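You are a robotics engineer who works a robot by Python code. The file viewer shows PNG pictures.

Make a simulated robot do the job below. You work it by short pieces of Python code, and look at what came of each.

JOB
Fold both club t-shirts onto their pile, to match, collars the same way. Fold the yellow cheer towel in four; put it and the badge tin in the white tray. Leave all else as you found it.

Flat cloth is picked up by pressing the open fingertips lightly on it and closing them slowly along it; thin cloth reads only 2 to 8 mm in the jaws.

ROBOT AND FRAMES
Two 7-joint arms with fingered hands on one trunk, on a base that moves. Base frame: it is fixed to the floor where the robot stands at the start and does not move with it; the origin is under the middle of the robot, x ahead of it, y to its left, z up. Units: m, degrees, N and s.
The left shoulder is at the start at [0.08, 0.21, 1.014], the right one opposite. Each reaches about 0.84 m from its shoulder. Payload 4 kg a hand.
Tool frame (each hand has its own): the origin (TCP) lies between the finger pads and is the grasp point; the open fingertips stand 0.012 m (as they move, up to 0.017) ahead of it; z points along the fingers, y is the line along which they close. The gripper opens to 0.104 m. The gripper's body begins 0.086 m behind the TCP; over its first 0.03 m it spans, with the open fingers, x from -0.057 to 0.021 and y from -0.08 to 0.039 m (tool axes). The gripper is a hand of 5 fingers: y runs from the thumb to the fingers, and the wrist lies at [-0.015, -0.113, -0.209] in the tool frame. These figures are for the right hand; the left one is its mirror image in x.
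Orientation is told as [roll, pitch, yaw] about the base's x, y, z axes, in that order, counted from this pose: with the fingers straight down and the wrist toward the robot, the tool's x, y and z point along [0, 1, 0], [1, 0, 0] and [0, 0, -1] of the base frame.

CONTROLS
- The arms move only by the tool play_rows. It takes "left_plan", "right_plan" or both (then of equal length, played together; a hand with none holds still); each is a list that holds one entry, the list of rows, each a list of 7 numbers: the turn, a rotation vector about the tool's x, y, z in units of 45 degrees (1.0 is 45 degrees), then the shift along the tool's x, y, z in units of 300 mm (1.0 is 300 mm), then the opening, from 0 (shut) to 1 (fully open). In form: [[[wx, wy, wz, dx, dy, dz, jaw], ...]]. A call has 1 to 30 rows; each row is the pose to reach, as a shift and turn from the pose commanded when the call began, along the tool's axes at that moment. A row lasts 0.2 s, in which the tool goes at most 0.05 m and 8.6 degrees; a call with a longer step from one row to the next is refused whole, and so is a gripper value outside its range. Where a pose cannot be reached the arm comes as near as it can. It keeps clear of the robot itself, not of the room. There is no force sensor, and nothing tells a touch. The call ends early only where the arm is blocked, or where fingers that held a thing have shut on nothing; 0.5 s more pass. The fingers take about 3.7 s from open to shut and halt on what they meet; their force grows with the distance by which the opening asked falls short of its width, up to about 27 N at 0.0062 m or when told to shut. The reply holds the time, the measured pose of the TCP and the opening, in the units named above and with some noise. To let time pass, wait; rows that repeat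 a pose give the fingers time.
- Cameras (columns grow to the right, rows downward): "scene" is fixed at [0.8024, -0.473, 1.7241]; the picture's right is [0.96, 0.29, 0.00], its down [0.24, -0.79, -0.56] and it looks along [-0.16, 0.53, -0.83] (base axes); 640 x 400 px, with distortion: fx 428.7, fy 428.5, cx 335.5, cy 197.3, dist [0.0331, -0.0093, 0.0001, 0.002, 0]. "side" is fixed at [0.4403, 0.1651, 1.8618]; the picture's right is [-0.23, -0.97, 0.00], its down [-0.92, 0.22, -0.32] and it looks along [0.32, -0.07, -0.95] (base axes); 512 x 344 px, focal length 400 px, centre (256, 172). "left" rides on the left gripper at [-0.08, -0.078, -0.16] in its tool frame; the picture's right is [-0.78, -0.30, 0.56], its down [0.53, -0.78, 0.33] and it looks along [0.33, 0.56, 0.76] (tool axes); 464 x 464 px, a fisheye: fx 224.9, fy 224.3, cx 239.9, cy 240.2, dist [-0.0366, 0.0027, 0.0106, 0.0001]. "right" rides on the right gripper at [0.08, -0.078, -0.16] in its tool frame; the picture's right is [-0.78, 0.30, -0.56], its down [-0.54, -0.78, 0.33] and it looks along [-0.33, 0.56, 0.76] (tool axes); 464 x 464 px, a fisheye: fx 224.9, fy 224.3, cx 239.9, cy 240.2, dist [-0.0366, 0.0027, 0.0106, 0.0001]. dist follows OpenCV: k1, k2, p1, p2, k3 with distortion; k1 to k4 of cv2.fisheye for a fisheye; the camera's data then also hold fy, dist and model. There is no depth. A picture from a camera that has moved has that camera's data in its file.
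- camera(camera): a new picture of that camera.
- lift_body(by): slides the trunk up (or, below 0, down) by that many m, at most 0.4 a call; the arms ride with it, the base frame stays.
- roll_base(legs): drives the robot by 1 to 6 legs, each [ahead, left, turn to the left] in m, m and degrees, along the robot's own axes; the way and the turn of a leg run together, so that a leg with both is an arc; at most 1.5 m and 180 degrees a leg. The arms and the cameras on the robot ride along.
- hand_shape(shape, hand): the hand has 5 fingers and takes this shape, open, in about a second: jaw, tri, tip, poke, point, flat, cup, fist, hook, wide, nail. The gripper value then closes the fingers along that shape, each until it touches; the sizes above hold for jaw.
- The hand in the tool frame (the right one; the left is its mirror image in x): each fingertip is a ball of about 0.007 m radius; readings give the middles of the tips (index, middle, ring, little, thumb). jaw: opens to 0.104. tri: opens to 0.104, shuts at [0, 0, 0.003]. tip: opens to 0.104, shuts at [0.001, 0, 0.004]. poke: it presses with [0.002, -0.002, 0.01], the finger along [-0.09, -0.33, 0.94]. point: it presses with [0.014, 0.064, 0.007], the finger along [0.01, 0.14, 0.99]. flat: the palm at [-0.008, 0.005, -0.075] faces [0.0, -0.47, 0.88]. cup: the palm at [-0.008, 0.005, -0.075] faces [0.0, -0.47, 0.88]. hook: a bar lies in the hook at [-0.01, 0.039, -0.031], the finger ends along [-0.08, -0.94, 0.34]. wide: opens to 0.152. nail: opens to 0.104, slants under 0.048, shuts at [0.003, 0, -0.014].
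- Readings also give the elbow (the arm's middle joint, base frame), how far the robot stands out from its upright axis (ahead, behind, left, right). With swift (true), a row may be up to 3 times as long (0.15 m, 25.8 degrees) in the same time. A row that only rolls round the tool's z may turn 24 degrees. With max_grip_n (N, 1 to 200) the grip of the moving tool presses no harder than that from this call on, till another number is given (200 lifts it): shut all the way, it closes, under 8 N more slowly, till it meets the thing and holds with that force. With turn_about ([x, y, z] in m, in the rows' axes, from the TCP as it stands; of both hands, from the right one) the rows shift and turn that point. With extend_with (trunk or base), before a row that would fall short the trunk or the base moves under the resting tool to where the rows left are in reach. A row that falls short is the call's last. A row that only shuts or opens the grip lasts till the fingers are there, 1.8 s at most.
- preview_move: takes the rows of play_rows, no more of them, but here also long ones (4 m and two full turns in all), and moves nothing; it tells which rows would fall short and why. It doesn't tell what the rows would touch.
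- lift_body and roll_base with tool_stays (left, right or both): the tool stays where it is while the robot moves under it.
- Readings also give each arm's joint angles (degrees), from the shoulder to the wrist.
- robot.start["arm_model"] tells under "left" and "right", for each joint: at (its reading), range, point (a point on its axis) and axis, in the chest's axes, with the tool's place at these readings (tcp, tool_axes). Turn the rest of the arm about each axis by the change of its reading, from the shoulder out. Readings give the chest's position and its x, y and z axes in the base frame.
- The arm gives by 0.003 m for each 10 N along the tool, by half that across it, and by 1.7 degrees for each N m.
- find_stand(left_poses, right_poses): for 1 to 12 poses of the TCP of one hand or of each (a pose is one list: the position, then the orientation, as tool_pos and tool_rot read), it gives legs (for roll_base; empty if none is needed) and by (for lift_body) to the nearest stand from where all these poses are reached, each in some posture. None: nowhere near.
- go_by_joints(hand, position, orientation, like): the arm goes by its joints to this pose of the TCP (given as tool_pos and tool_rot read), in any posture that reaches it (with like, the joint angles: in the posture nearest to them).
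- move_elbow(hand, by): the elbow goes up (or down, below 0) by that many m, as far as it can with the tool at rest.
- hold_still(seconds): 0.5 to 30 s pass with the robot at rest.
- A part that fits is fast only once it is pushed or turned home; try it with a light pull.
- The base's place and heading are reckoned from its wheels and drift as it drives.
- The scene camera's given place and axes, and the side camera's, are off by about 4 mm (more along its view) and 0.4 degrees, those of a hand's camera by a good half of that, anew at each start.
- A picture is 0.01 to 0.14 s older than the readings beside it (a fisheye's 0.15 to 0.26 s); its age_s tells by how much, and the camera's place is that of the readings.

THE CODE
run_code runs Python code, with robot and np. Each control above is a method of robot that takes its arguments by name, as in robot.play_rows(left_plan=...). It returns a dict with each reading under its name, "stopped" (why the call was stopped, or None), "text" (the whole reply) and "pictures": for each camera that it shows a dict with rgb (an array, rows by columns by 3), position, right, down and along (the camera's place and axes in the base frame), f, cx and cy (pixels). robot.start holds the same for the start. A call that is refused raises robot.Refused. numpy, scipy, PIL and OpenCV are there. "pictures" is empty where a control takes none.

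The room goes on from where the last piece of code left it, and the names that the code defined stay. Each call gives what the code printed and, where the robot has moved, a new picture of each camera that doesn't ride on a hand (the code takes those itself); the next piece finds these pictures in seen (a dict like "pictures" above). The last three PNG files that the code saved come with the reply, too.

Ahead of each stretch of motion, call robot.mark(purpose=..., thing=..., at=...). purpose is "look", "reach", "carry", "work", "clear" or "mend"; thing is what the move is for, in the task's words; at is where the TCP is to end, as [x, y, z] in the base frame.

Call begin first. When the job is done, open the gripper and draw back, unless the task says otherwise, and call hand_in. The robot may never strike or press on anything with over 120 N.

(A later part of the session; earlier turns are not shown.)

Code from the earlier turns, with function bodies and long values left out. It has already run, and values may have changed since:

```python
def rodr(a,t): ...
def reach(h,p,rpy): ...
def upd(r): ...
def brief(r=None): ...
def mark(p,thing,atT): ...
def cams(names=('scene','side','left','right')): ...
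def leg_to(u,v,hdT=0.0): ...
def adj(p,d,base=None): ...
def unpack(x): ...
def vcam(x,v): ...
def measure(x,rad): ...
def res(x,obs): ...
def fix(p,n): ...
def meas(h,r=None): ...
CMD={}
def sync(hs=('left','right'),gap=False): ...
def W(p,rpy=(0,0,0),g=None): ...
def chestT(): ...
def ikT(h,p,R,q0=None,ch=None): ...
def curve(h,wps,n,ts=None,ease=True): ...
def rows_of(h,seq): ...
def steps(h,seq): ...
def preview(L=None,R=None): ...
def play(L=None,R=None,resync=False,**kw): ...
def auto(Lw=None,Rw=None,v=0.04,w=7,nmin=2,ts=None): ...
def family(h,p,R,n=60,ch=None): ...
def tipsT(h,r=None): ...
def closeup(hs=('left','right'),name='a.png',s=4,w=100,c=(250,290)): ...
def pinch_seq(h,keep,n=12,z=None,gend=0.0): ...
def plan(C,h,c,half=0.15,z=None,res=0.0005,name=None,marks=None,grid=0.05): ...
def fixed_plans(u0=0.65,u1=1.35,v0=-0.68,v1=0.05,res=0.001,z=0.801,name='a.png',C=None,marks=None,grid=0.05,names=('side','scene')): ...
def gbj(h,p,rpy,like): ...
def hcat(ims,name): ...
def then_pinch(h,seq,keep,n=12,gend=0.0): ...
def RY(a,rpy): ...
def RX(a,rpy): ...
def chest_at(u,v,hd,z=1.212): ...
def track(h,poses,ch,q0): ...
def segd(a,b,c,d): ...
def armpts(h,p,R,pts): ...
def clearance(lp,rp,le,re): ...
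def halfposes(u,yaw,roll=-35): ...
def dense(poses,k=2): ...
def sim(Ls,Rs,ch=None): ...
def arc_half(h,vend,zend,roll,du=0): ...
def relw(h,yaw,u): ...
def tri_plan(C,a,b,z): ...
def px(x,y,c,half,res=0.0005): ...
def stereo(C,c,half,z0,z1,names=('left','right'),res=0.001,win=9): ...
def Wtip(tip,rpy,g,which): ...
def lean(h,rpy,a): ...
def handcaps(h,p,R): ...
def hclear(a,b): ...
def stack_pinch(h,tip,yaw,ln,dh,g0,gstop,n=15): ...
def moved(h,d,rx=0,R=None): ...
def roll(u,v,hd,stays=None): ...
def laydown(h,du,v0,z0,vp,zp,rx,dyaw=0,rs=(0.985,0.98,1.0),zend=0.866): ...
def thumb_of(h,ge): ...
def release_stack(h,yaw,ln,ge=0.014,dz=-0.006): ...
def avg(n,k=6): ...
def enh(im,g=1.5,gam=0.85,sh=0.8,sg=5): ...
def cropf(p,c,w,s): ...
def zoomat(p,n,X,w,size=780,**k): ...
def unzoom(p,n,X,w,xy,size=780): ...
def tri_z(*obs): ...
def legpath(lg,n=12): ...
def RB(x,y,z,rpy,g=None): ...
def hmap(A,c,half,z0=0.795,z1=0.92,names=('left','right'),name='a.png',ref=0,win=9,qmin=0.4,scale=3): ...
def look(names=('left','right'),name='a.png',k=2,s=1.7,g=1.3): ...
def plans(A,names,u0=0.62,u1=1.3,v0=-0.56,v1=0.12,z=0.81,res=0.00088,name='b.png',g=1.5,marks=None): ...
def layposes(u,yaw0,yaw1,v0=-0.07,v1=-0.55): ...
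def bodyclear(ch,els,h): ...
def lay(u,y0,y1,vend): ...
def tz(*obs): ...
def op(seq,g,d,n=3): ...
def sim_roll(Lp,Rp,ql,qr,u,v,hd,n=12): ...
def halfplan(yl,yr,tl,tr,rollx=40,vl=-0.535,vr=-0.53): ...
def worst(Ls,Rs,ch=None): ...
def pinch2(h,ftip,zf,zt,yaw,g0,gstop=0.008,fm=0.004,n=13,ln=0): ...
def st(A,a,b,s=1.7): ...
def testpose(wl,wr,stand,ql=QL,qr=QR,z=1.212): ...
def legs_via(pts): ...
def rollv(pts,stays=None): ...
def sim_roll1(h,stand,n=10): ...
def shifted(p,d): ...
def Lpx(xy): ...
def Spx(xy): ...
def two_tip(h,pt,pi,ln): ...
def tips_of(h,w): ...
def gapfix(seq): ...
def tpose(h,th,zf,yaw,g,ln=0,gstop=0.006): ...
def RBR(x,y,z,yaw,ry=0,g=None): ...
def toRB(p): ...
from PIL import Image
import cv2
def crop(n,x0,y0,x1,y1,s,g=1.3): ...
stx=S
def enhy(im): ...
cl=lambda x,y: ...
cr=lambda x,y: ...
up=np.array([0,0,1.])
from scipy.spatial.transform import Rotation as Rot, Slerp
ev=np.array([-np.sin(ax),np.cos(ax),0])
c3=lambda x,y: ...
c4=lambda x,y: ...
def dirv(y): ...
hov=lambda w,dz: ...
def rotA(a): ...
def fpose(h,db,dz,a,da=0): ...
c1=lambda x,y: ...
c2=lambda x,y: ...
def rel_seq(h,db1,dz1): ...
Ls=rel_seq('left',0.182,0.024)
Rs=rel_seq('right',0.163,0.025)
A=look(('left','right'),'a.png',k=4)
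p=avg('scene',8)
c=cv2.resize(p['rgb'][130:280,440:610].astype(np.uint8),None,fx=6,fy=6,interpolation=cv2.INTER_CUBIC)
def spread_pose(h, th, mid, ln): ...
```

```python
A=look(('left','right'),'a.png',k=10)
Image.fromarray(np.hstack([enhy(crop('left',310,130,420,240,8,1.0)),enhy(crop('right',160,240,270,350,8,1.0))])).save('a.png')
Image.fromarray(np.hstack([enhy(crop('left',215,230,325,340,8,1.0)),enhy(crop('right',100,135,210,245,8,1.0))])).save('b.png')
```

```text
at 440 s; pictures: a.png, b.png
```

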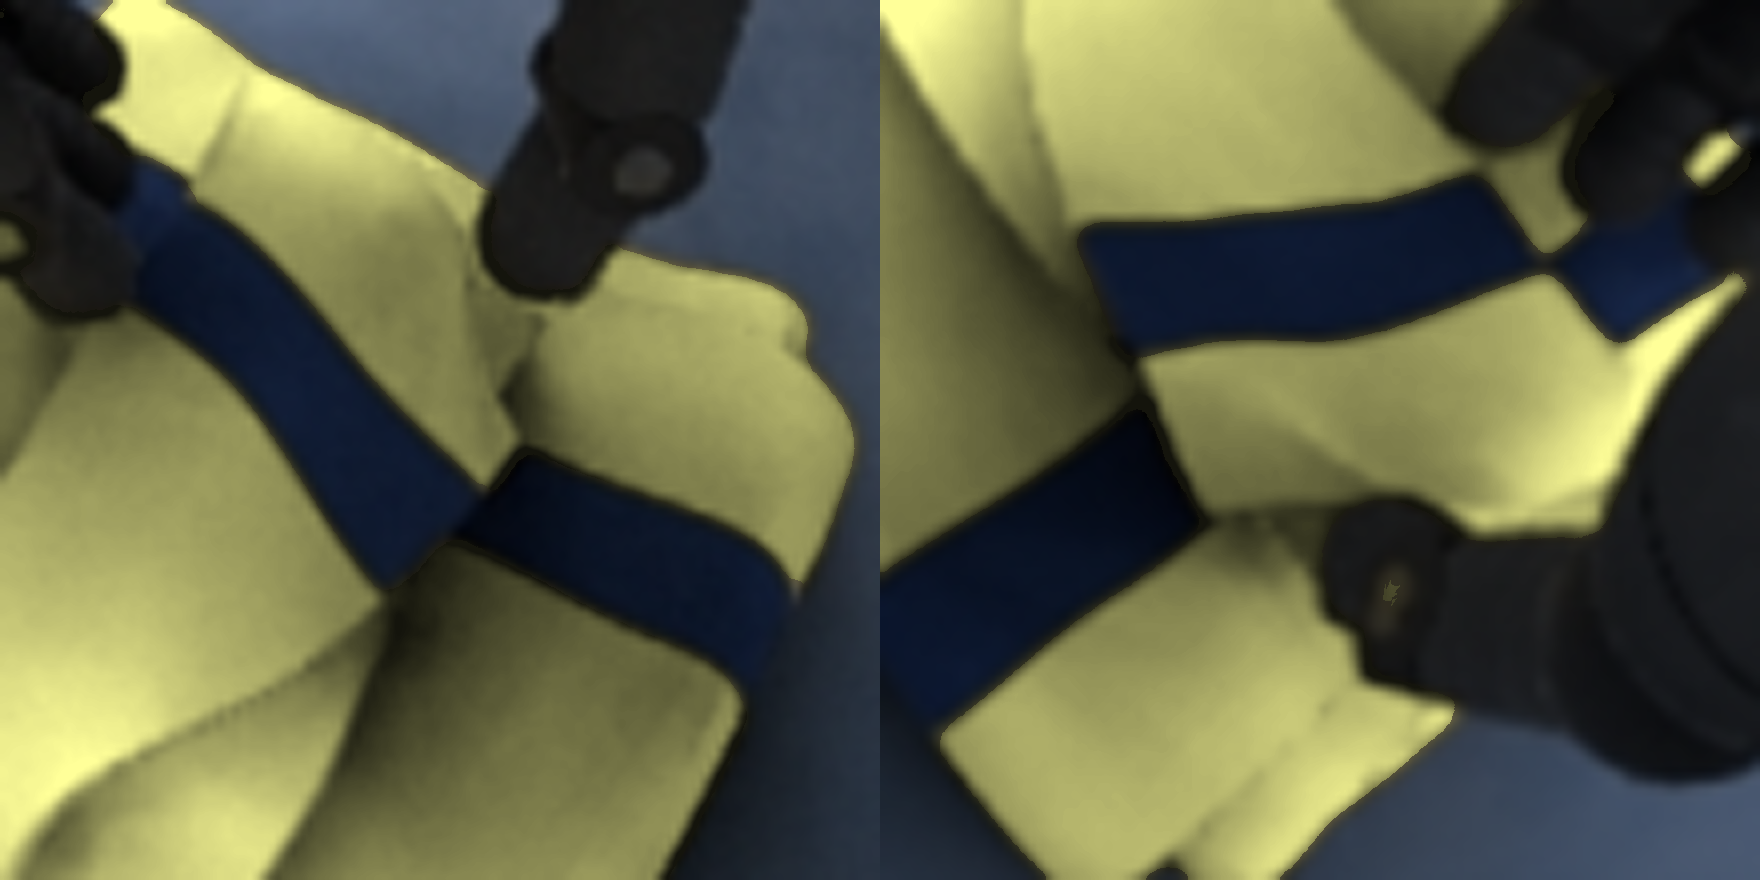

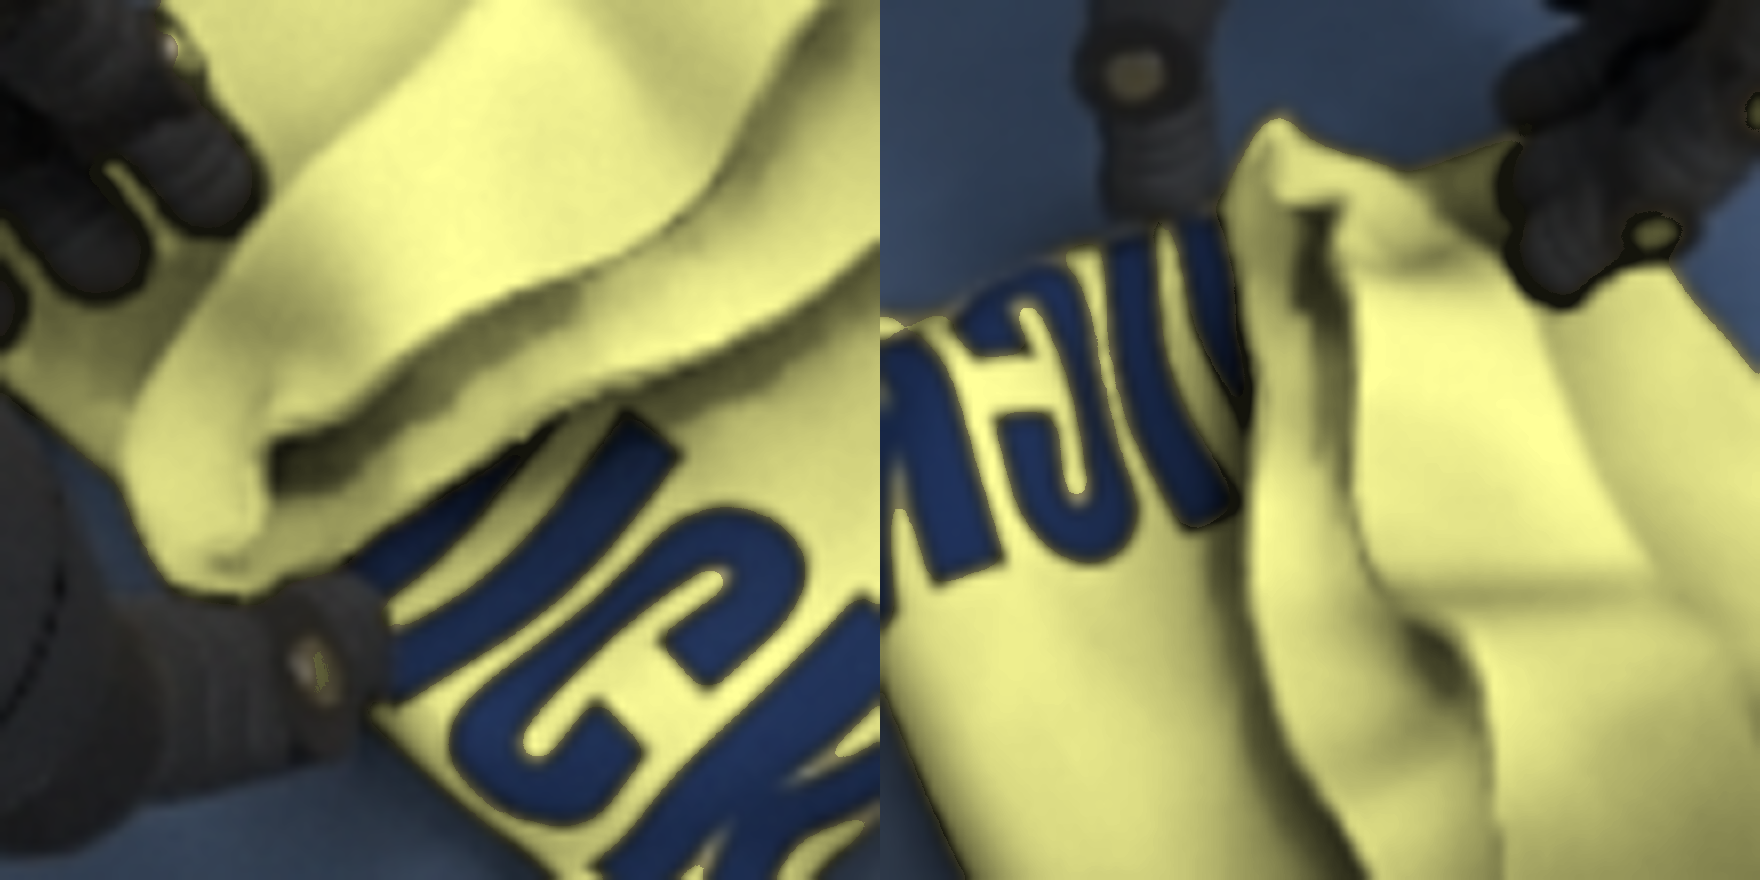

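```python
n1=lambda x,y:(310+x/8,130+y/8); n2=lambda x,y:(160+(x-880)/8,240+y/8)
f1=lambda x,y:(215+x/8,230+y/8); f2=lambda x,y:(100+(x-880)/8,135+y/8)
print('C1',stx(n1(522,447),n2(1205,520)))
print('inner stripe near',stx(n1(487,492),n2(1143,360)))
print('inner stripe far',stx(n1(385,595),n2(1078,232)))
print('ridge stripe near',stx(n1(195,195),n2(1548,272)))
print('fold stripe near',stx(n1(800,590),n2(940,738)))
print('I bottom left',stx(f1(685,455),f2(1190,530)))
print('I bottom right',stx(f1(625,408),f2(1237,508)))
print('I top left',stx(f1(395,707),f2(1105,245)))
print('C gap',stx(f1(660,638),f2(1050,412)))
print('C gap2',stx(f1(597,700),f2(1040,352)))
print('K bottom',stx(f1(862,597),f2(1005,560)))
print('far corner',stx(f1(205,598),f2(1278,120)))
print('dark pocket',stx(f1(272,445),f2(1335,212)))
```

```text
C1 (array([ 0.986, -0.196,  0.812]), array([0.6, 0.6]))
inner stripe near (array([ 1.003, -0.191,  0.832]), array([0.7, 0.8]))
inner stripe far (array([ 1.019, -0.191,  0.828]), array([0.3, 0.3]))
ridge stripe near (array([ 0.996, -0.242,  0.829]), array([0.1, 0.1]))
fold stripe near (array([ 0.975, -0.158,  0.815]), array([0., 0.]))
I bottom left (array([ 1.105, -0.175,  0.811]), array([0.3, 0.3]))
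I bottom right (array([ 1.107, -0.183,  0.81 ]), array([0.6, 0.5]))
I top left (array([ 1.146, -0.172,  0.823]), array([0.1, 0.1]))
C gap (array([ 1.118, -0.159,  0.825]), array([0.3, 0.2]))
C gap2 (array([ 1.127, -0.159,  0.827]), array([0.5, 0.5]))
K bottom (array([ 1.099, -0.149,  0.824]), array([0.1, 0.1]))
far corner (array([ 1.152, -0.194,  0.837]), array([2.5, 2. ]))
dark pocket (array([ 1.137, -0.202,  0.832]), array([0. , 0.1]))
at 440 s; pictures: none, as the robot has not moved
```

```python
def thp(h,th,yaw,g,zi,ln):
    th=np.array(th,float); d=g+0.0155
    dz=zi-th[2]; hor=np.sqrt(max(d*d-dz*dz,1e-6))
    s=1 if h=='right' else -1
    y=np.array([*dirv(yaw),0]); x=np.array([-y[1],y[0],0])
    return two_tip(h,th,th+y*hor+x*0.006*s+up*dz,ln)
def sweep(lnL,lnR,yL,yR):
    L=[thp('left',(1.136,-0.170,0.838),-103,0.048,0.833,lnL*0.4),
       thp('left',(1.126,-0.168,0.832),yL,0.054,0.837,lnL*0.8),
       thp('left',(1.121,-0.173,0.8225),yL,0.058,0.838,lnL)]
    R=[thp('right',(0.972,-0.187,0.831),-49,0.052,0.833,lnR*0.4),
       thp('right',(0.988,-0.174,0.828),yR,0.062,0.837,lnR*0.8),
       thp('right',(0.996,-0.180,0.821),yR,0.064,0.838,lnR)]
    for s,z in ((0.02,0.8195),(0.045,0.8195),(0.07,0.820),(0.09,0.821),(0.108,0.826)):
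        L.append(thp('left',np.array([1.121,-0.173,z])-ev*s*0.92,yL,0.058,0.840,lnL))
        R.append(thp('right',np.array([0.996,-0.180,z])-ev*s*1.05,yR,0.064,0.840,lnR))
    return L,R
for lnL,lnR,yL,yR in ((-10,-6,-106,-50),(-14,-8,-106,-50),(-14,-10,-104,-55)):
    Lw,Rw=sweep(lnL,lnR,yL,yR)
    Ls,Rs=auto(Lw,Rw,v=0.011,w=7)
    print(lnL,lnR,len(Ls),preview(Ls,Rs)[:30]); sim(Ls,Rs)
for a,b in zip(Ls,Rs): print(np.round(tips_of('left',a)[[3,0,2]],3).tolist(),round(a[2],3),np.round(tips_of('right',b)[[3,0,2]],3).tolist(),round(b[2],3))
```

```text
Traceback (most recent call last):
  File "code210", line 21, in <module>
    print(lnL,lnR,len(Ls),preview(Ls,Rs)[:30]); sim(Ls,Rs)
                          ~~~~~~~^^^^^^^
  File "code11", line 42, in preview
    r=robot.preview_move(**kw);return r['text']
Refused: the rows must be a list of 1 to 30 entries
at 440 s; pictures: none, as the robot has not moved
```

```python
def interp(h,ws,ns,start=None):
    out=[]; a=start or CMD[h]
    for b,n in zip(ws,ns):
        sl=Slerp([0,1],Rot.from_matrix([a[1],b[1]]))
        for t in np.arange(1,n+1)/n: out.append((a[0]+(b[0]-a[0])*t,sl(t).as_matrix(),a[2]+(b[2]-a[2])*t))
        a=b
    return out
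ns=[2,2,2,2,2,2,2,2]
for lnL,lnR,yL,yR in ((-10,-6,-106,-50),(-14,-10,-104,-55),(-14,-8,-106,-50)):
    Lw,Rw=sweep(lnL,lnR,yL,yR)
    Ls=interp('left',Lw,ns); Rs=interp('right',Rw,ns)
    print(lnL,lnR,len(Ls),preview(Ls,Rs)[:30]); sim(Ls,Rs)
for a,b in zip(Ls,Rs): print(np.round(tips_of('left',a)[[3,0,2]],3).tolist(),round(a[2],3),np.round(tips_of('right',b)[[3,0,2]],3).tolist(),round(b[2],3), round(float(hclear(a,b)),3))
print([round(float(np.degrees(Rot.from_matrix(a[1].T@b[1]).magnitude())),1) for a,b in zip([CMD['left']]+Ls,Ls)])
print([round(float(np.degrees(Rot.from_matrix(a[1].T@b[1]).magnitude())),1) for a,b in zip([CMD['right']]+Rs,Rs)])
```

```text
-10 -6 16 every row is in reach
left fin
left err 0.0000 margin 34 lowest elbow [1.   0.13 1.04] end q [ 25.  63. -73.  36. 111. -68. -74.] elb [1.02 0.05 1.07]
right err 0.0003 margin 19 lowest elbow [ 0.66 -0.34  0.96] end q [ -6.  35. -55.  77. -16. -80.  78.] elb [ 0.65 -0.37  0.96]
clear 0.031
-14 -10 16 every row is in reach
left fin
left err 0.0000 margin 29 lowest elbow [1.   0.12 1.04] end q [ 23.  64. -72.  31. 113. -71. -74.] elb [1.02 0.03 1.07]
right err 0.0003 margin 21 lowest elbow [ 0.64 -0.36  0.95] end q [ -6.  33. -54.  78. -18. -80.  83.] elb [ 0.64 -0.36  0.95]
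clear 0.035
-14 -8 16 every row is in reach
left fin
left err 0.0001 margin 26 lowest elbow [1.   0.11 1.05] end q [ 21.  65. -72.  28. 114. -73. -76.] elb [1.02 0.03 1.08]
right err 0.0003 margin 20 lowest elbow [ 0.64 -0.36  0.95] end q [ -5.  34. -55.  79. -16. -78.  78.] elb [ 0.64 -0.37  0.96]
clear 0.031
[[1.14, -0.173, 0.838], [1.121, -0.231, 0.83], [1.154, -0.24, 0.83]] 0.045 [[0.971, -0.195, 0.831], [1.018, -0.238, 0.831], [0.993, -0.261, 0.831]] 0.047 0.051
[[1.136, -0.17, 0.838], [1.116, -0.23, 0.833], [1.149, -0.239, 0.834]] 0.047 [[0.972, -0.187, 0.831], [1.021, -0.234, 0.833], [0.996, -0.257, 0.835]] 0.051 0.042
[[1.131, -0.169, 0.835], [1.108, -0.232, 0.835], [1.141, -0.241, 0.834]] 0.05 [[0.98, -0.18, 0.83], [1.032, -0.232, 0.835], [1.006, -0.254, 0.836]] 0.056 0.047
[[1.126, -0.168, 0.832], [1.101, -0.233, 0.837], [1.134, -0.244, 0.834]] 0.053 [[0.988, -0.174, 0.828], [1.042, -0.229, 0.837], [1.016, -0.252, 0.837]] 0.061 0.052
[[1.124, -0.17, 0.827], [1.098, -0.237, 0.837], [1.131, -0.248, 0.834]] 0.055 [[0.992, -0.177, 0.824], [1.046, -0.232, 0.838], [1.021, -0.255, 0.837]] 0.062 0.059
[[1.121, -0.173, 0.822], [1.095, -0.24, 0.838], [1.128, -0.252, 0.834]] 0.057 [[0.996, -0.18, 0.821], [1.05, -0.236, 0.838], [1.025, -0.258, 0.838]] 0.063 0.059
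[[1.122, -0.182, 0.821], [1.097, -0.249, 0.839], [1.129, -0.26, 0.835]] 0.057 [[0.998, -0.19, 0.82], [1.052, -0.246, 0.839], [1.026, -0.269, 0.838]] 0.063 0.059
[[1.124, -0.191, 0.82], [1.098, -0.257, 0.84], [1.13, -0.269, 0.836]] 0.057 [[0.999, -0.201, 0.82], [1.053, -0.256, 0.84], [1.027, -0.279, 0.84]] 0.063 0.059
[[1.125, -0.203, 0.82], [1.1, -0.269, 0.84], [1.132, -0.28, 0.836]] 0.057 [[1.001, -0.214, 0.82], [1.055, -0.269, 0.84], [1.029, -0.292, 0.84]] 0.063 0.059
[[1.127, -0.214, 0.82], [1.102, -0.28, 0.84], [1.134, -0.292, 0.836]] 0.057 [[1.003, -0.227, 0.82], [1.056, -0.282, 0.84], [1.031, -0.305, 0.84]] 0.063 0.059
[[1.128, -0.225, 0.82], [1.103, -0.292, 0.84], [1.135, -0.303, 0.836]] 0.057 [[1.004, -0.24, 0.82], [1.058, -0.295, 0.84], [1.033, -0.318, 0.84]] 0.063 0.059
[[1.13, -0.237, 0.82], [1.105, -0.303, 0.84], [1.137, -0.314, 0.836]] 0.057 [[1.006, -0.253, 0.82], [1.06, -0.308, 0.84], [1.035, -0.331, 0.84]] 0.063 0.059
[[1.131, -0.246, 0.82], [1.106, -0.312, 0.84], [1.138, -0.324, 0.836]] 0.057 [[1.008, -0.263, 0.82], [1.062, -0.318, 0.84], [1.036, -0.341, 0.84]] 0.063 0.059
[[1.132, -0.255, 0.821], [1.107, -0.322, 0.84], [1.139, -0.333, 0.836]] 0.057 [[1.009, -0.274, 0.821], [1.063, -0.329, 0.84], [1.038, -0.352, 0.84]] 0.063 0.058
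[[1.134, -0.263, 0.824], [1.108, -0.33, 0.84], [1.14, -0.342, 0.836]] 0.057 [[1.01, -0.283, 0.824], [1.065, -0.339, 0.84], [1.04, -0.362, 0.84]] 0.063 0.058
[[1.135, -0.271, 0.826], [1.109, -0.339, 0.84], [1.141, -0.35, 0.836]] 0.057 [[1.012, -0.292, 0.826], [1.067, -0.348, 0.84], [1.041, -0.371, 0.839]] 0.063 0.058
[3.3, 3.3, 5.2, 5.2, 4.2, 4.2, 2.0, 2.0, 0.0, 0.0, 0.2, 0.2, 0.4, 0.4, 2.0, 2.0]
[4.0, 4.0, 2.8, 2.8, 2.9, 2.9, 1.3, 1.3, 0.0, 0.0, 0.2, 0.2, 0.4, 0.4, 1.8, 1.8]
at 440 s; pictures: scene, side
```

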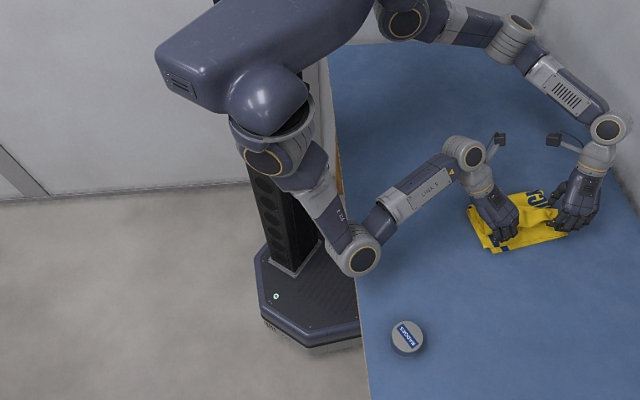

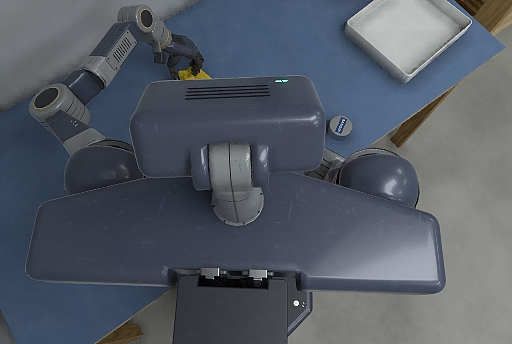

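```python
Lw,Rw=sweep(-10,-6,-106,-50)
Ls=interp('left',Lw,ns); Rs=interp('right',Rw,ns)
mark('work','yellow cheer towel',Ls[-1][0])
play(Ls[:11],Rs[:11]); brief()
Lrest,Rrest=Ls[11:],Rs[11:]
print(tipsT('left')[[0,1,4]].round(4)); print(tipsT('right')[[0,1,4]].round(4))
A=look(('left','right'),'a.png',k=4)
plans(A,('left','right'),0.90,1.22,-0.35,-0.10,0.82,0.00035,'c.png',1.2,marks=None)
```

```text
left T [ 1.1201 -0.2599  0.8334] rpyT [  -9.9  -16.1 -105.9] gap 0.0575 q [36.8, 57.4, -72.2, 45.7, 110.2, -70.4, -77.9] elb [1.   0.1  1.05]
right T [ 1.0288 -0.2697  0.8336] rpyT [  6.1 -15.2 -50. ] gap 0.0626 q [-15.0, 33.4, -56.6, 76.6, -24.0, -84.7, 85.9] elb [ 0.65 -0.34  0.96]
base T [ 0.568 -0.056] -34.8 chest z 1.2121 clock 442.7 stopped None
[[ 1.1043 -0.2913  0.841 ]
 [ 1.1196 -0.2972  0.8382]
 [ 1.1292 -0.2265  0.8203]]
[[ 1.0574 -0.2945  0.8403]
 [ 1.0461 -0.3063  0.8393]
 [ 1.0045 -0.2407  0.8202]]
at 443 s; pictures: scene, side, a.png, c.png
```

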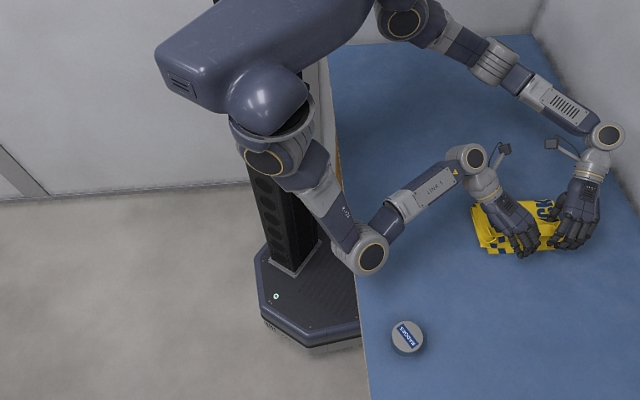

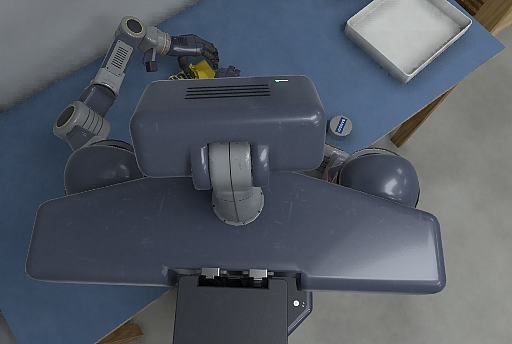

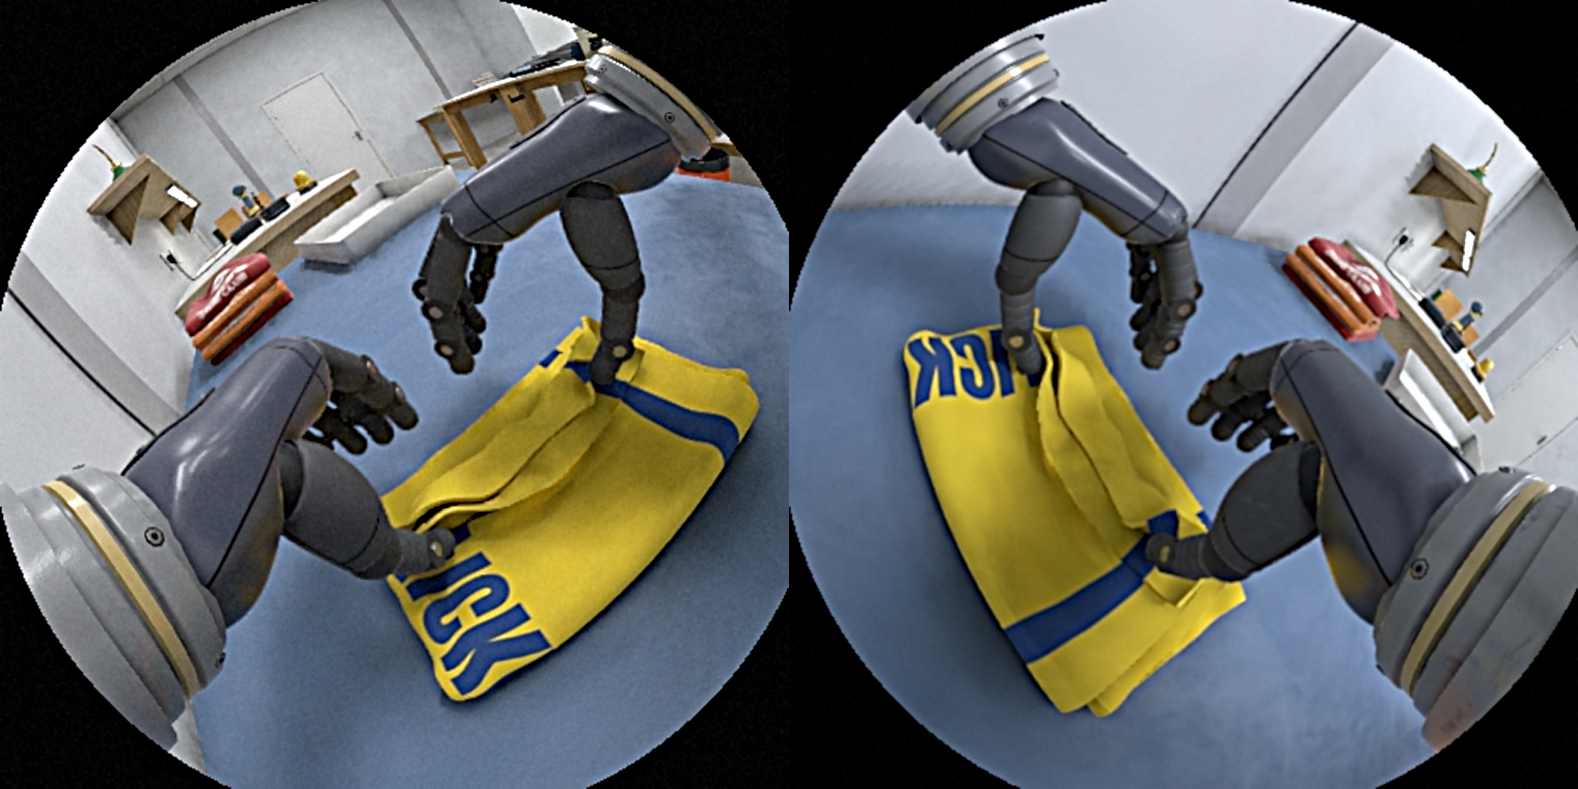

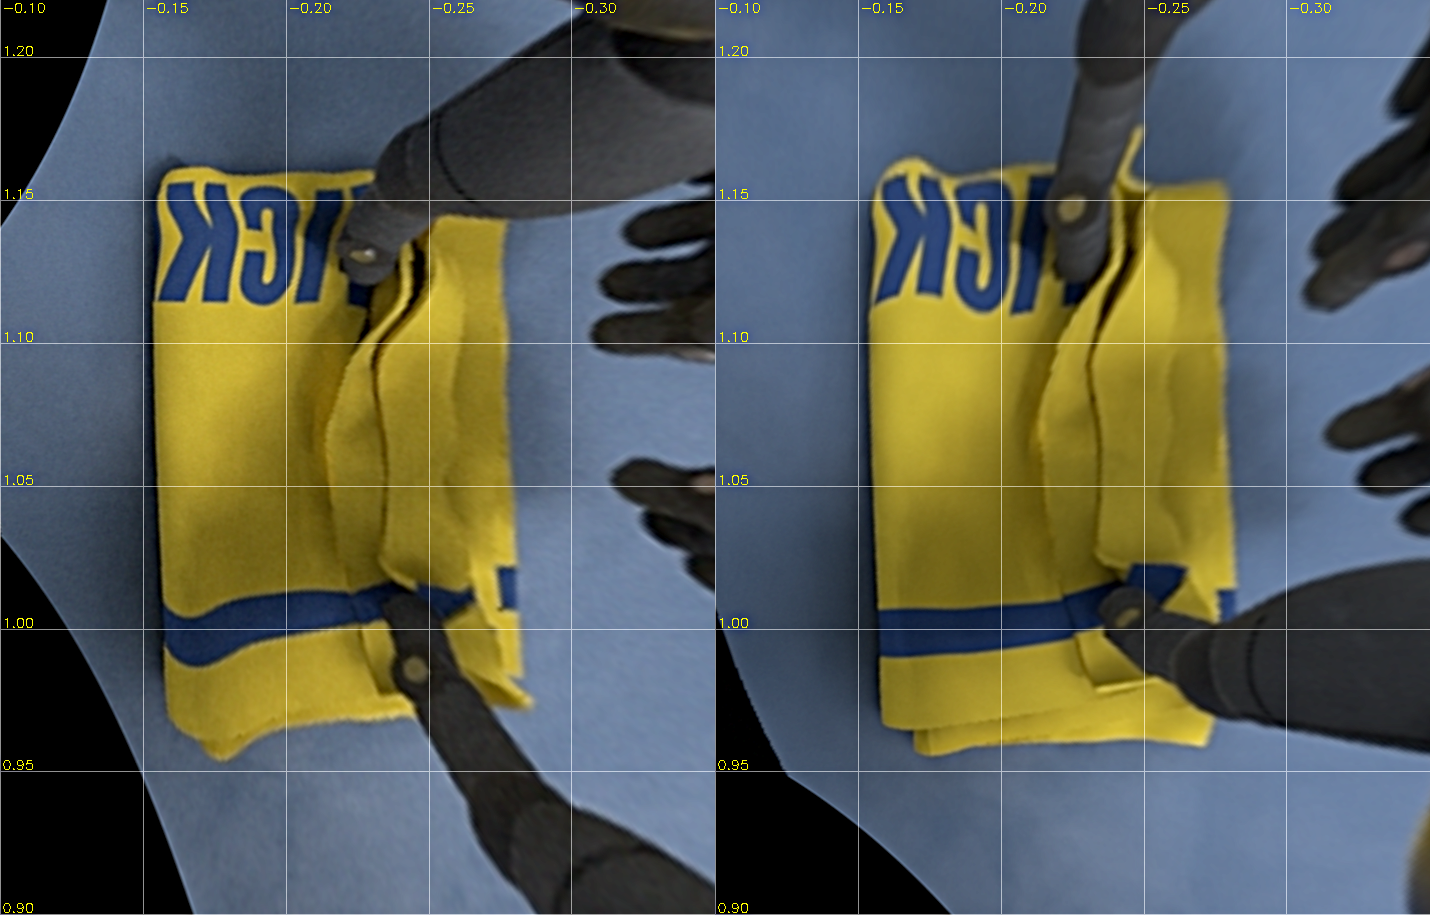

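```python
h='right'; lnR=-9
th=np.array([1.019,-0.186,0.8112]); m0=np.array([1.036,-0.227,0.8150]); m1=np.array([1.046,-0.290,0.8125])
w0=spread_pose(h,th,m0,lnR)
Rw=[(CMD[h][0]+[0,0.008,0.014],CMD[h][1],0.057),hov(w0,0.024),hov(w0,0.008),w0]
Rs=interp(h,Rw,[2,5,2,2])
n0=len(Rs)
for t in np.linspace(1/12,1,12): Rs.append(spread_pose(h,th,m0+(m1-m0)*t,lnR))
Ls=[CMD['left']]*n0
pl,Rl,gl=CMD['left']
for t in np.linspace(1/12,1,12): Ls.append((pl+np.array([0.002,-0.058,0.003])*t,Rl,gl))
print(len(Rs),preview(Ls,Rs)[:30]); sim(Ls,Rs)
for a,b in zip(Ls,Rs): print(np.round(tips_of('left',a)[[3,0]],3).tolist(),np.round(tips_of('right',b)[[3,0,1,2]],4).tolist(),round(b[2],3), round(float(hclear(a,b)),3))
print([round(float(np.degrees(Rot.from_matrix(a[1].T@b[1]).magnitude())),1) for a,b in zip([CMD['right']]+Rs,Rs)])
```

```text
23 every row is in reach
left fin
left err 0.0002 margin 32 lowest elbow [1.   0.1  1.04] end q [ 25.  61. -69.  34. 113. -68. -79.] elb [1.01 0.04 1.06]
right err 0.0003 margin 22 lowest elbow [ 0.66 -0.34  0.96] end q [-29.  42. -44.  61. -12. -93. 103.] elb [ 0.7  -0.31  0.98]
clear 0.017
[[1.128, -0.225, 0.82], [1.103, -0.292, 0.84]] [[1.0054, -0.237, 0.8272], [1.0574, -0.2896, 0.8466], [1.0447, -0.3008, 0.8449], [1.0317, -0.3123, 0.8472]] 0.06 0.056
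[[1.128, -0.225, 0.82], [1.103, -0.292, 0.84]] [[1.0064, -0.2342, 0.8346], [1.0564, -0.2844, 0.8532], [1.0437, -0.2956, 0.8514], [1.0307, -0.3071, 0.8538]] 0.057 0.057
[[1.128, -0.225, 0.82], [1.103, -0.292, 0.84]] [[1.009, -0.2244, 0.835], [1.0549, -0.271, 0.8506], [1.0421, -0.2821, 0.8487], [1.029, -0.2934, 0.8509]] 0.051 0.054
[[1.128, -0.225, 0.82], [1.103, -0.292, 0.84]] [[1.0115, -0.2147, 0.8352], [1.0535, -0.2576, 0.8482], [1.0406, -0.2684, 0.8461], [1.0273, -0.2797, 0.8481]] 0.045 0.053
[[1.128, -0.225, 0.82], [1.103, -0.292, 0.84]] [[1.0141, -0.205, 0.8353], [1.052, -0.244, 0.8458], [1.039, -0.2547, 0.8436], [1.0257, -0.2659, 0.8454]] 0.039 0.052
[[1.128, -0.225, 0.82], [1.103, -0.292, 0.84]] [[1.0165, -0.1955, 0.8353], [1.0507, -0.2304, 0.8437], [1.0375, -0.2409, 0.8412], [1.0241, -0.252, 0.8428]] 0.033 0.051
[[1.128, -0.225, 0.82], [1.103, -0.292, 0.84]] [[1.019, -0.186, 0.8352], [1.0493, -0.2167, 0.8416], [1.036, -0.227, 0.839], [1.0225, -0.238, 0.8404]] 0.027 0.052
[[1.128, -0.225, 0.82], [1.103, -0.292, 0.84]] [[1.019, -0.186, 0.8272], [1.0493, -0.2167, 0.8336], [1.036, -0.227, 0.831], [1.0225, -0.238, 0.8324]] 0.027 0.05
[[1.128, -0.225, 0.82], [1.103, -0.292, 0.84]] [[1.019, -0.186, 0.8192], [1.0493, -0.2167, 0.8256], [1.036, -0.227, 0.823], [1.0225, -0.238, 0.8244]] 0.027 0.049
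[[1.128, -0.225, 0.82], [1.103, -0.292, 0.84]] [[1.019, -0.186, 0.8152], [1.0493, -0.2167, 0.8216], [1.036, -0.227, 0.819], [1.0225, -0.238, 0.8204]] 0.027 0.049
[[1.128, -0.225, 0.82], [1.103, -0.292, 0.84]] [[1.019, -0.186, 0.8112], [1.0493, -0.2167, 0.8176], [1.036, -0.227, 0.815], [1.0225, -0.238, 0.8164]] 0.027 0.049
[[1.128, -0.23, 0.82], [1.103, -0.296, 0.84]] [[1.019, -0.186, 0.8112], [1.0506, -0.2227, 0.8175], [1.0368, -0.2323, 0.8148], [1.0227, -0.2426, 0.8162]] 0.032 0.041
[[1.129, -0.235, 0.82], [1.104, -0.301, 0.84]] [[1.019, -0.186, 0.8112], [1.0519, -0.2285, 0.8172], [1.0377, -0.2375, 0.8146], [1.0232, -0.2472, 0.816]] 0.038 0.035
[[1.129, -0.24, 0.82], [1.104, -0.306, 0.841]] [[1.019, -0.186, 0.8112], [1.053, -0.2343, 0.8171], [1.0385, -0.2427, 0.8144], [1.0237, -0.252, 0.8158]] 0.043 0.03
[[1.129, -0.245, 0.821], [1.104, -0.311, 0.841]] [[1.019, -0.186, 0.8112], [1.0541, -0.24, 0.8168], [1.0393, -0.248, 0.8142], [1.0243, -0.2568, 0.8155]] 0.048 0.027
[[1.129, -0.25, 0.821], [1.104, -0.316, 0.841]] [[1.019, -0.186, 0.8112], [1.0551, -0.2456, 0.8167], [1.0401, -0.2532, 0.814], [1.0249, -0.2617, 0.8154]] 0.054 0.024
[[1.129, -0.254, 0.821], [1.104, -0.321, 0.842]] [[1.019, -0.186, 0.8112], [1.0561, -0.2512, 0.8164], [1.041, -0.2585, 0.8137], [1.0256, -0.2666, 0.8151]] 0.059 0.021
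[[1.13, -0.259, 0.822], [1.104, -0.326, 0.842]] [[1.019, -0.186, 0.8112], [1.0571, -0.2568, 0.8162], [1.0418, -0.2638, 0.8135], [1.0263, -0.2717, 0.8148]] 0.064 0.019
[[1.13, -0.264, 0.822], [1.104, -0.33, 0.842]] [[1.019, -0.186, 0.8112], [1.0581, -0.2623, 0.816], [1.0427, -0.269, 0.8133], [1.027, -0.2767, 0.8147]] 0.07 0.018
[[1.13, -0.269, 0.822], [1.105, -0.335, 0.842]] [[1.019, -0.186, 0.8112], [1.059, -0.2678, 0.8158], [1.0435, -0.2743, 0.8131], [1.0277, -0.2817, 0.8144]] 0.075 0.016
[[1.13, -0.274, 0.822], [1.105, -0.34, 0.842]] [[1.019, -0.186, 0.8112], [1.0599, -0.2732, 0.8156], [1.0443, -0.2795, 0.8129], [1.0285, -0.2867, 0.8143]] 0.08 0.016
[[1.13, -0.279, 0.822], [1.105, -0.345, 0.843]] [[1.019, -0.186, 0.8112], [1.0608, -0.2787, 0.8154], [1.0451, -0.2848, 0.8127], [1.0292, -0.2919, 0.814]] 0.086 0.015
[[1.13, -0.283, 0.823], [1.105, -0.35, 0.843]] [[1.019, -0.186, 0.8112], [1.0617, -0.2841, 0.8152], [1.046, -0.29, 0.8125], [1.03, -0.2969, 0.8139]] 0.091 0.015
[0.0, 0.0, 1.5, 1.5, 1.5, 1.5, 1.5, 0.0, 0.0, 0.0, 0.0, 3.2, 2.5, 2.1, 1.8, 1.5, 1.3, 1.1, 0.9, 0.9, 0.8, 0.7, 0.6]
at 443 s; pictures: scene, side
```

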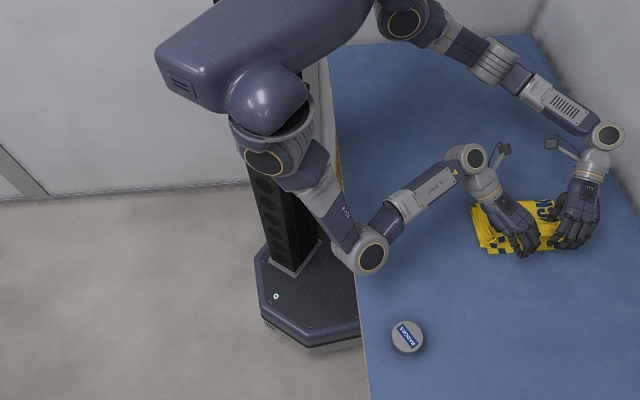

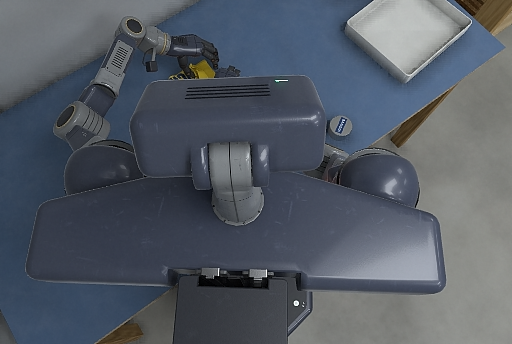

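```python
Rw=[(CMD[h][0]+[0,0.008,0.018],CMD[h][1],0.057),hov(w0,0.031),hov(w0,0.016)]
Rs=interp(h,Rw,[2,5,2])
mark('work','yellow cheer towel',w0[0])
play(None,Rs); brief()
print(tipsT('right')[[0,1,2,4]].round(4))
A=look(('left','right'),'a.png',k=6)
plans(A,('left','right'),0.93,1.20,-0.32,-0.12,0.818,0.00028,'c.png',1.2,marks=None)
```

```text
left T [ 1.1199 -0.2602  0.8332] rpyT [  -9.9  -16.1 -105.9] gap 0.0575 q [36.8, 57.4, -72.2, 45.7, 110.2, -70.3, -77.9] elb [1.   0.1  1.05]
right T [ 1.0319 -0.2046  0.8335] rpyT [  9.   -8.6 -53.6] gap 0.0259 q [-26.7, 38.6, -52.0, 70.9, -16.6, -89.8, 93.7] elb [ 0.69 -0.32  0.97]
base T [ 0.568 -0.056] -34.8 chest z 1.2126 clock 444.8 stopped None
[[ 1.048  -0.2156  0.8334]
 [ 1.0362 -0.2272  0.831 ]
 [ 1.0234 -0.2379  0.8307]
 [ 1.0216 -0.1901  0.8289]]
at 445 s; pictures: scene, side, a.png, c.png
```

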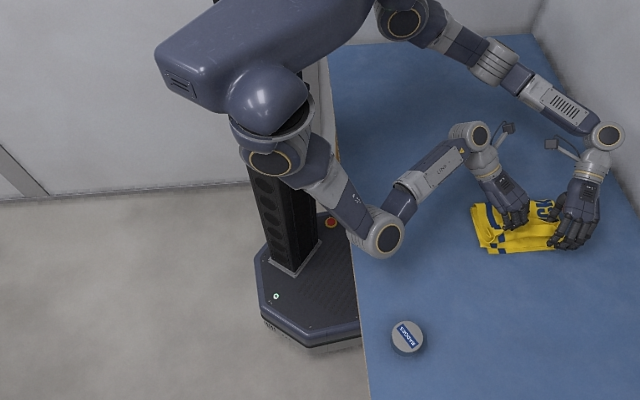

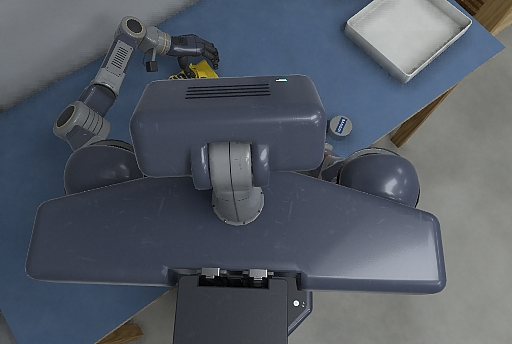

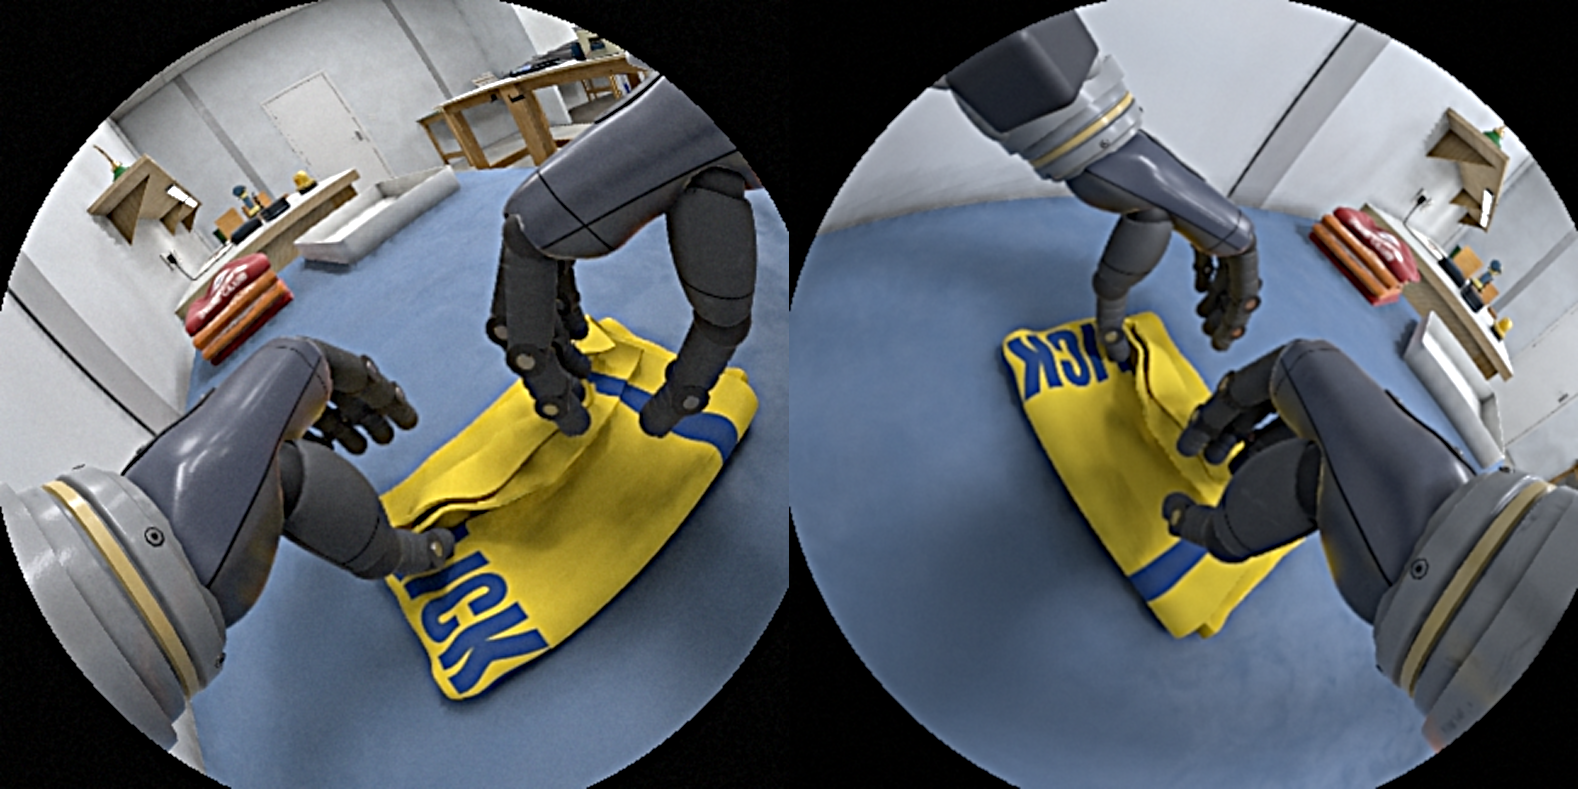

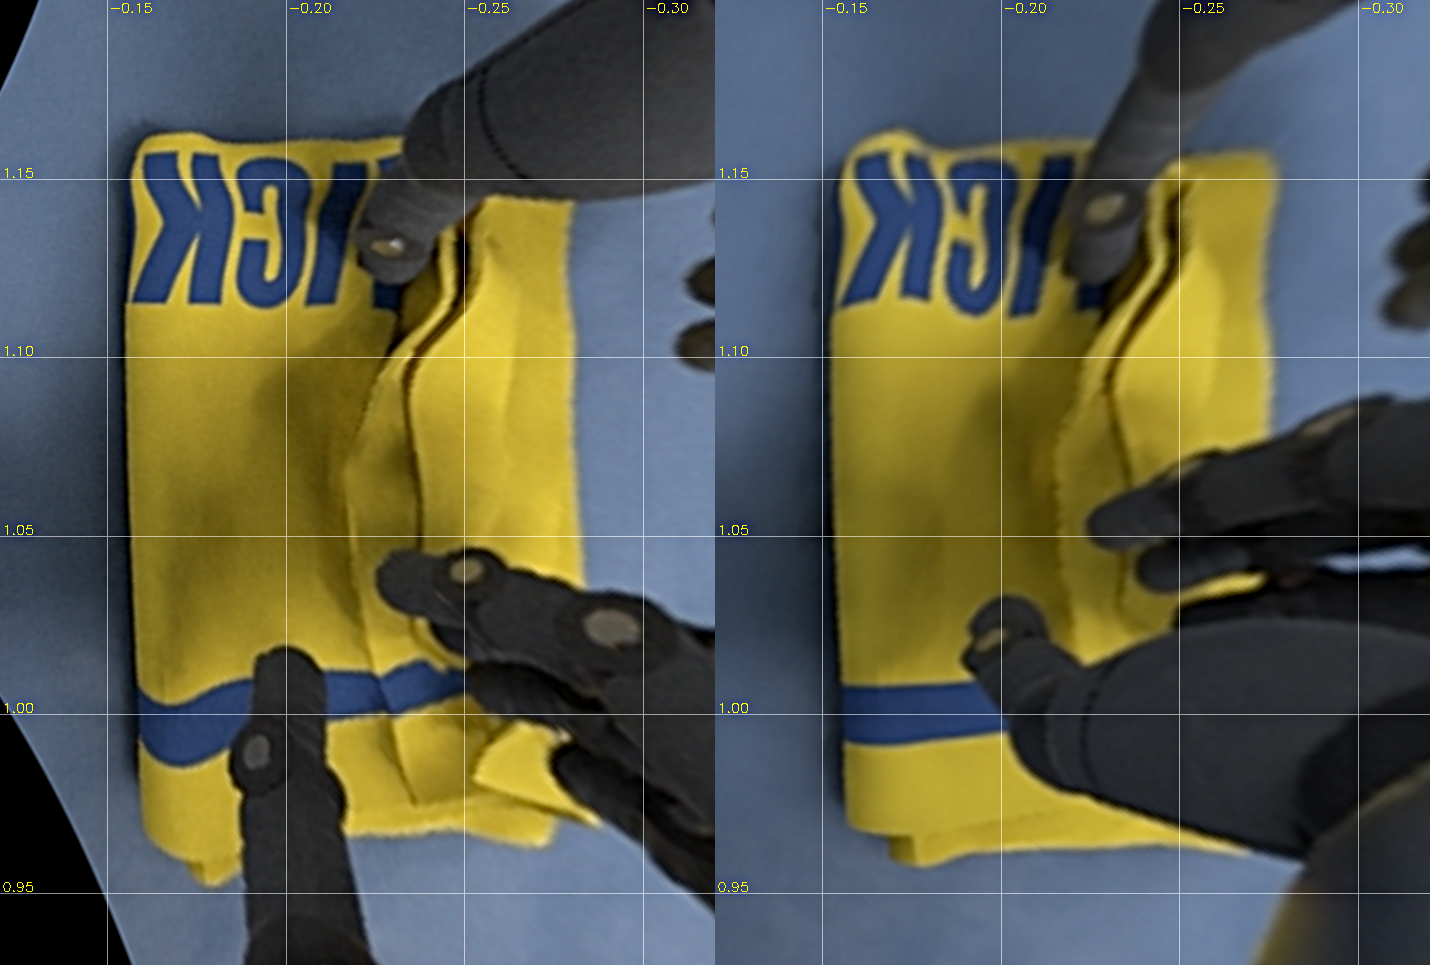

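```python
Rs=interp(h,[hov(w0,0.006),w0],[1,2]); n0=len(Rs)
for t in np.linspace(1/12,1,12): Rs.append(spread_pose(h,th,m0+(m1-m0)*t,lnR))
Ls=[CMD['left']]*n0
for t in np.linspace(1/12,1,12):
    Ls.append(thp('left',np.array([1.128,-0.225,0.8197])+np.array([0.002,-0.058,0.002])*t,-106,0.058,0.840,-10-4*min(1,2*t)))
print(preview(Ls,Rs)[:30], min(float(hclear(a,b)) for a,b in zip(Ls,Rs)))
play(Ls,Rs); brief()
print(tipsT('left')[[0,1,4]].round(4)); print(tipsT('right')[[0,1,2,4]].round(4), Rs[-1][0])
A=look(('left','right'),'a.png',k=6)
plans(A,('left','right'),0.93,1.20,-0.34,-0.14,0.815,0.00028,'c.png',1.2,marks=None)
```

```text
every row is in reach
left fin 0.027681104014790413
left T [ 1.122  -0.3182  0.8326] rpyT [ -14.   -14.1 -106. ] gap 0.0575 q [19.7, 62.8, -67.4, 25.9, 113.4, -73.1, -79.6] elb [1.01 0.02 1.07]
right T [ 1.0377 -0.2375  0.8166] rpyT [  9.   -2.1 -69.7] gap 0.0435 q [-29.6, 42.0, -43.9, 61.4, -12.4, -93.4, 102.4] elb [ 0.7  -0.31  0.98]
base T [ 0.568 -0.056] -34.8 chest z 1.2125 clock 449.0 stopped None
[[ 1.106  -0.3497  0.8394]
 [ 1.121  -0.3557  0.8355]
 [ 1.1311 -0.2843  0.8208]]
[[ 1.0528 -0.2596  0.8151]
 [ 1.0395 -0.2709  0.8122]
 [ 1.0232 -0.2744  0.812 ]
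 [ 1.0309 -0.2154  0.814 ]] [ 1.03701748 -0.23615965  0.81618546]
at 449 s; pictures: scene, side, a.png, c.png
```

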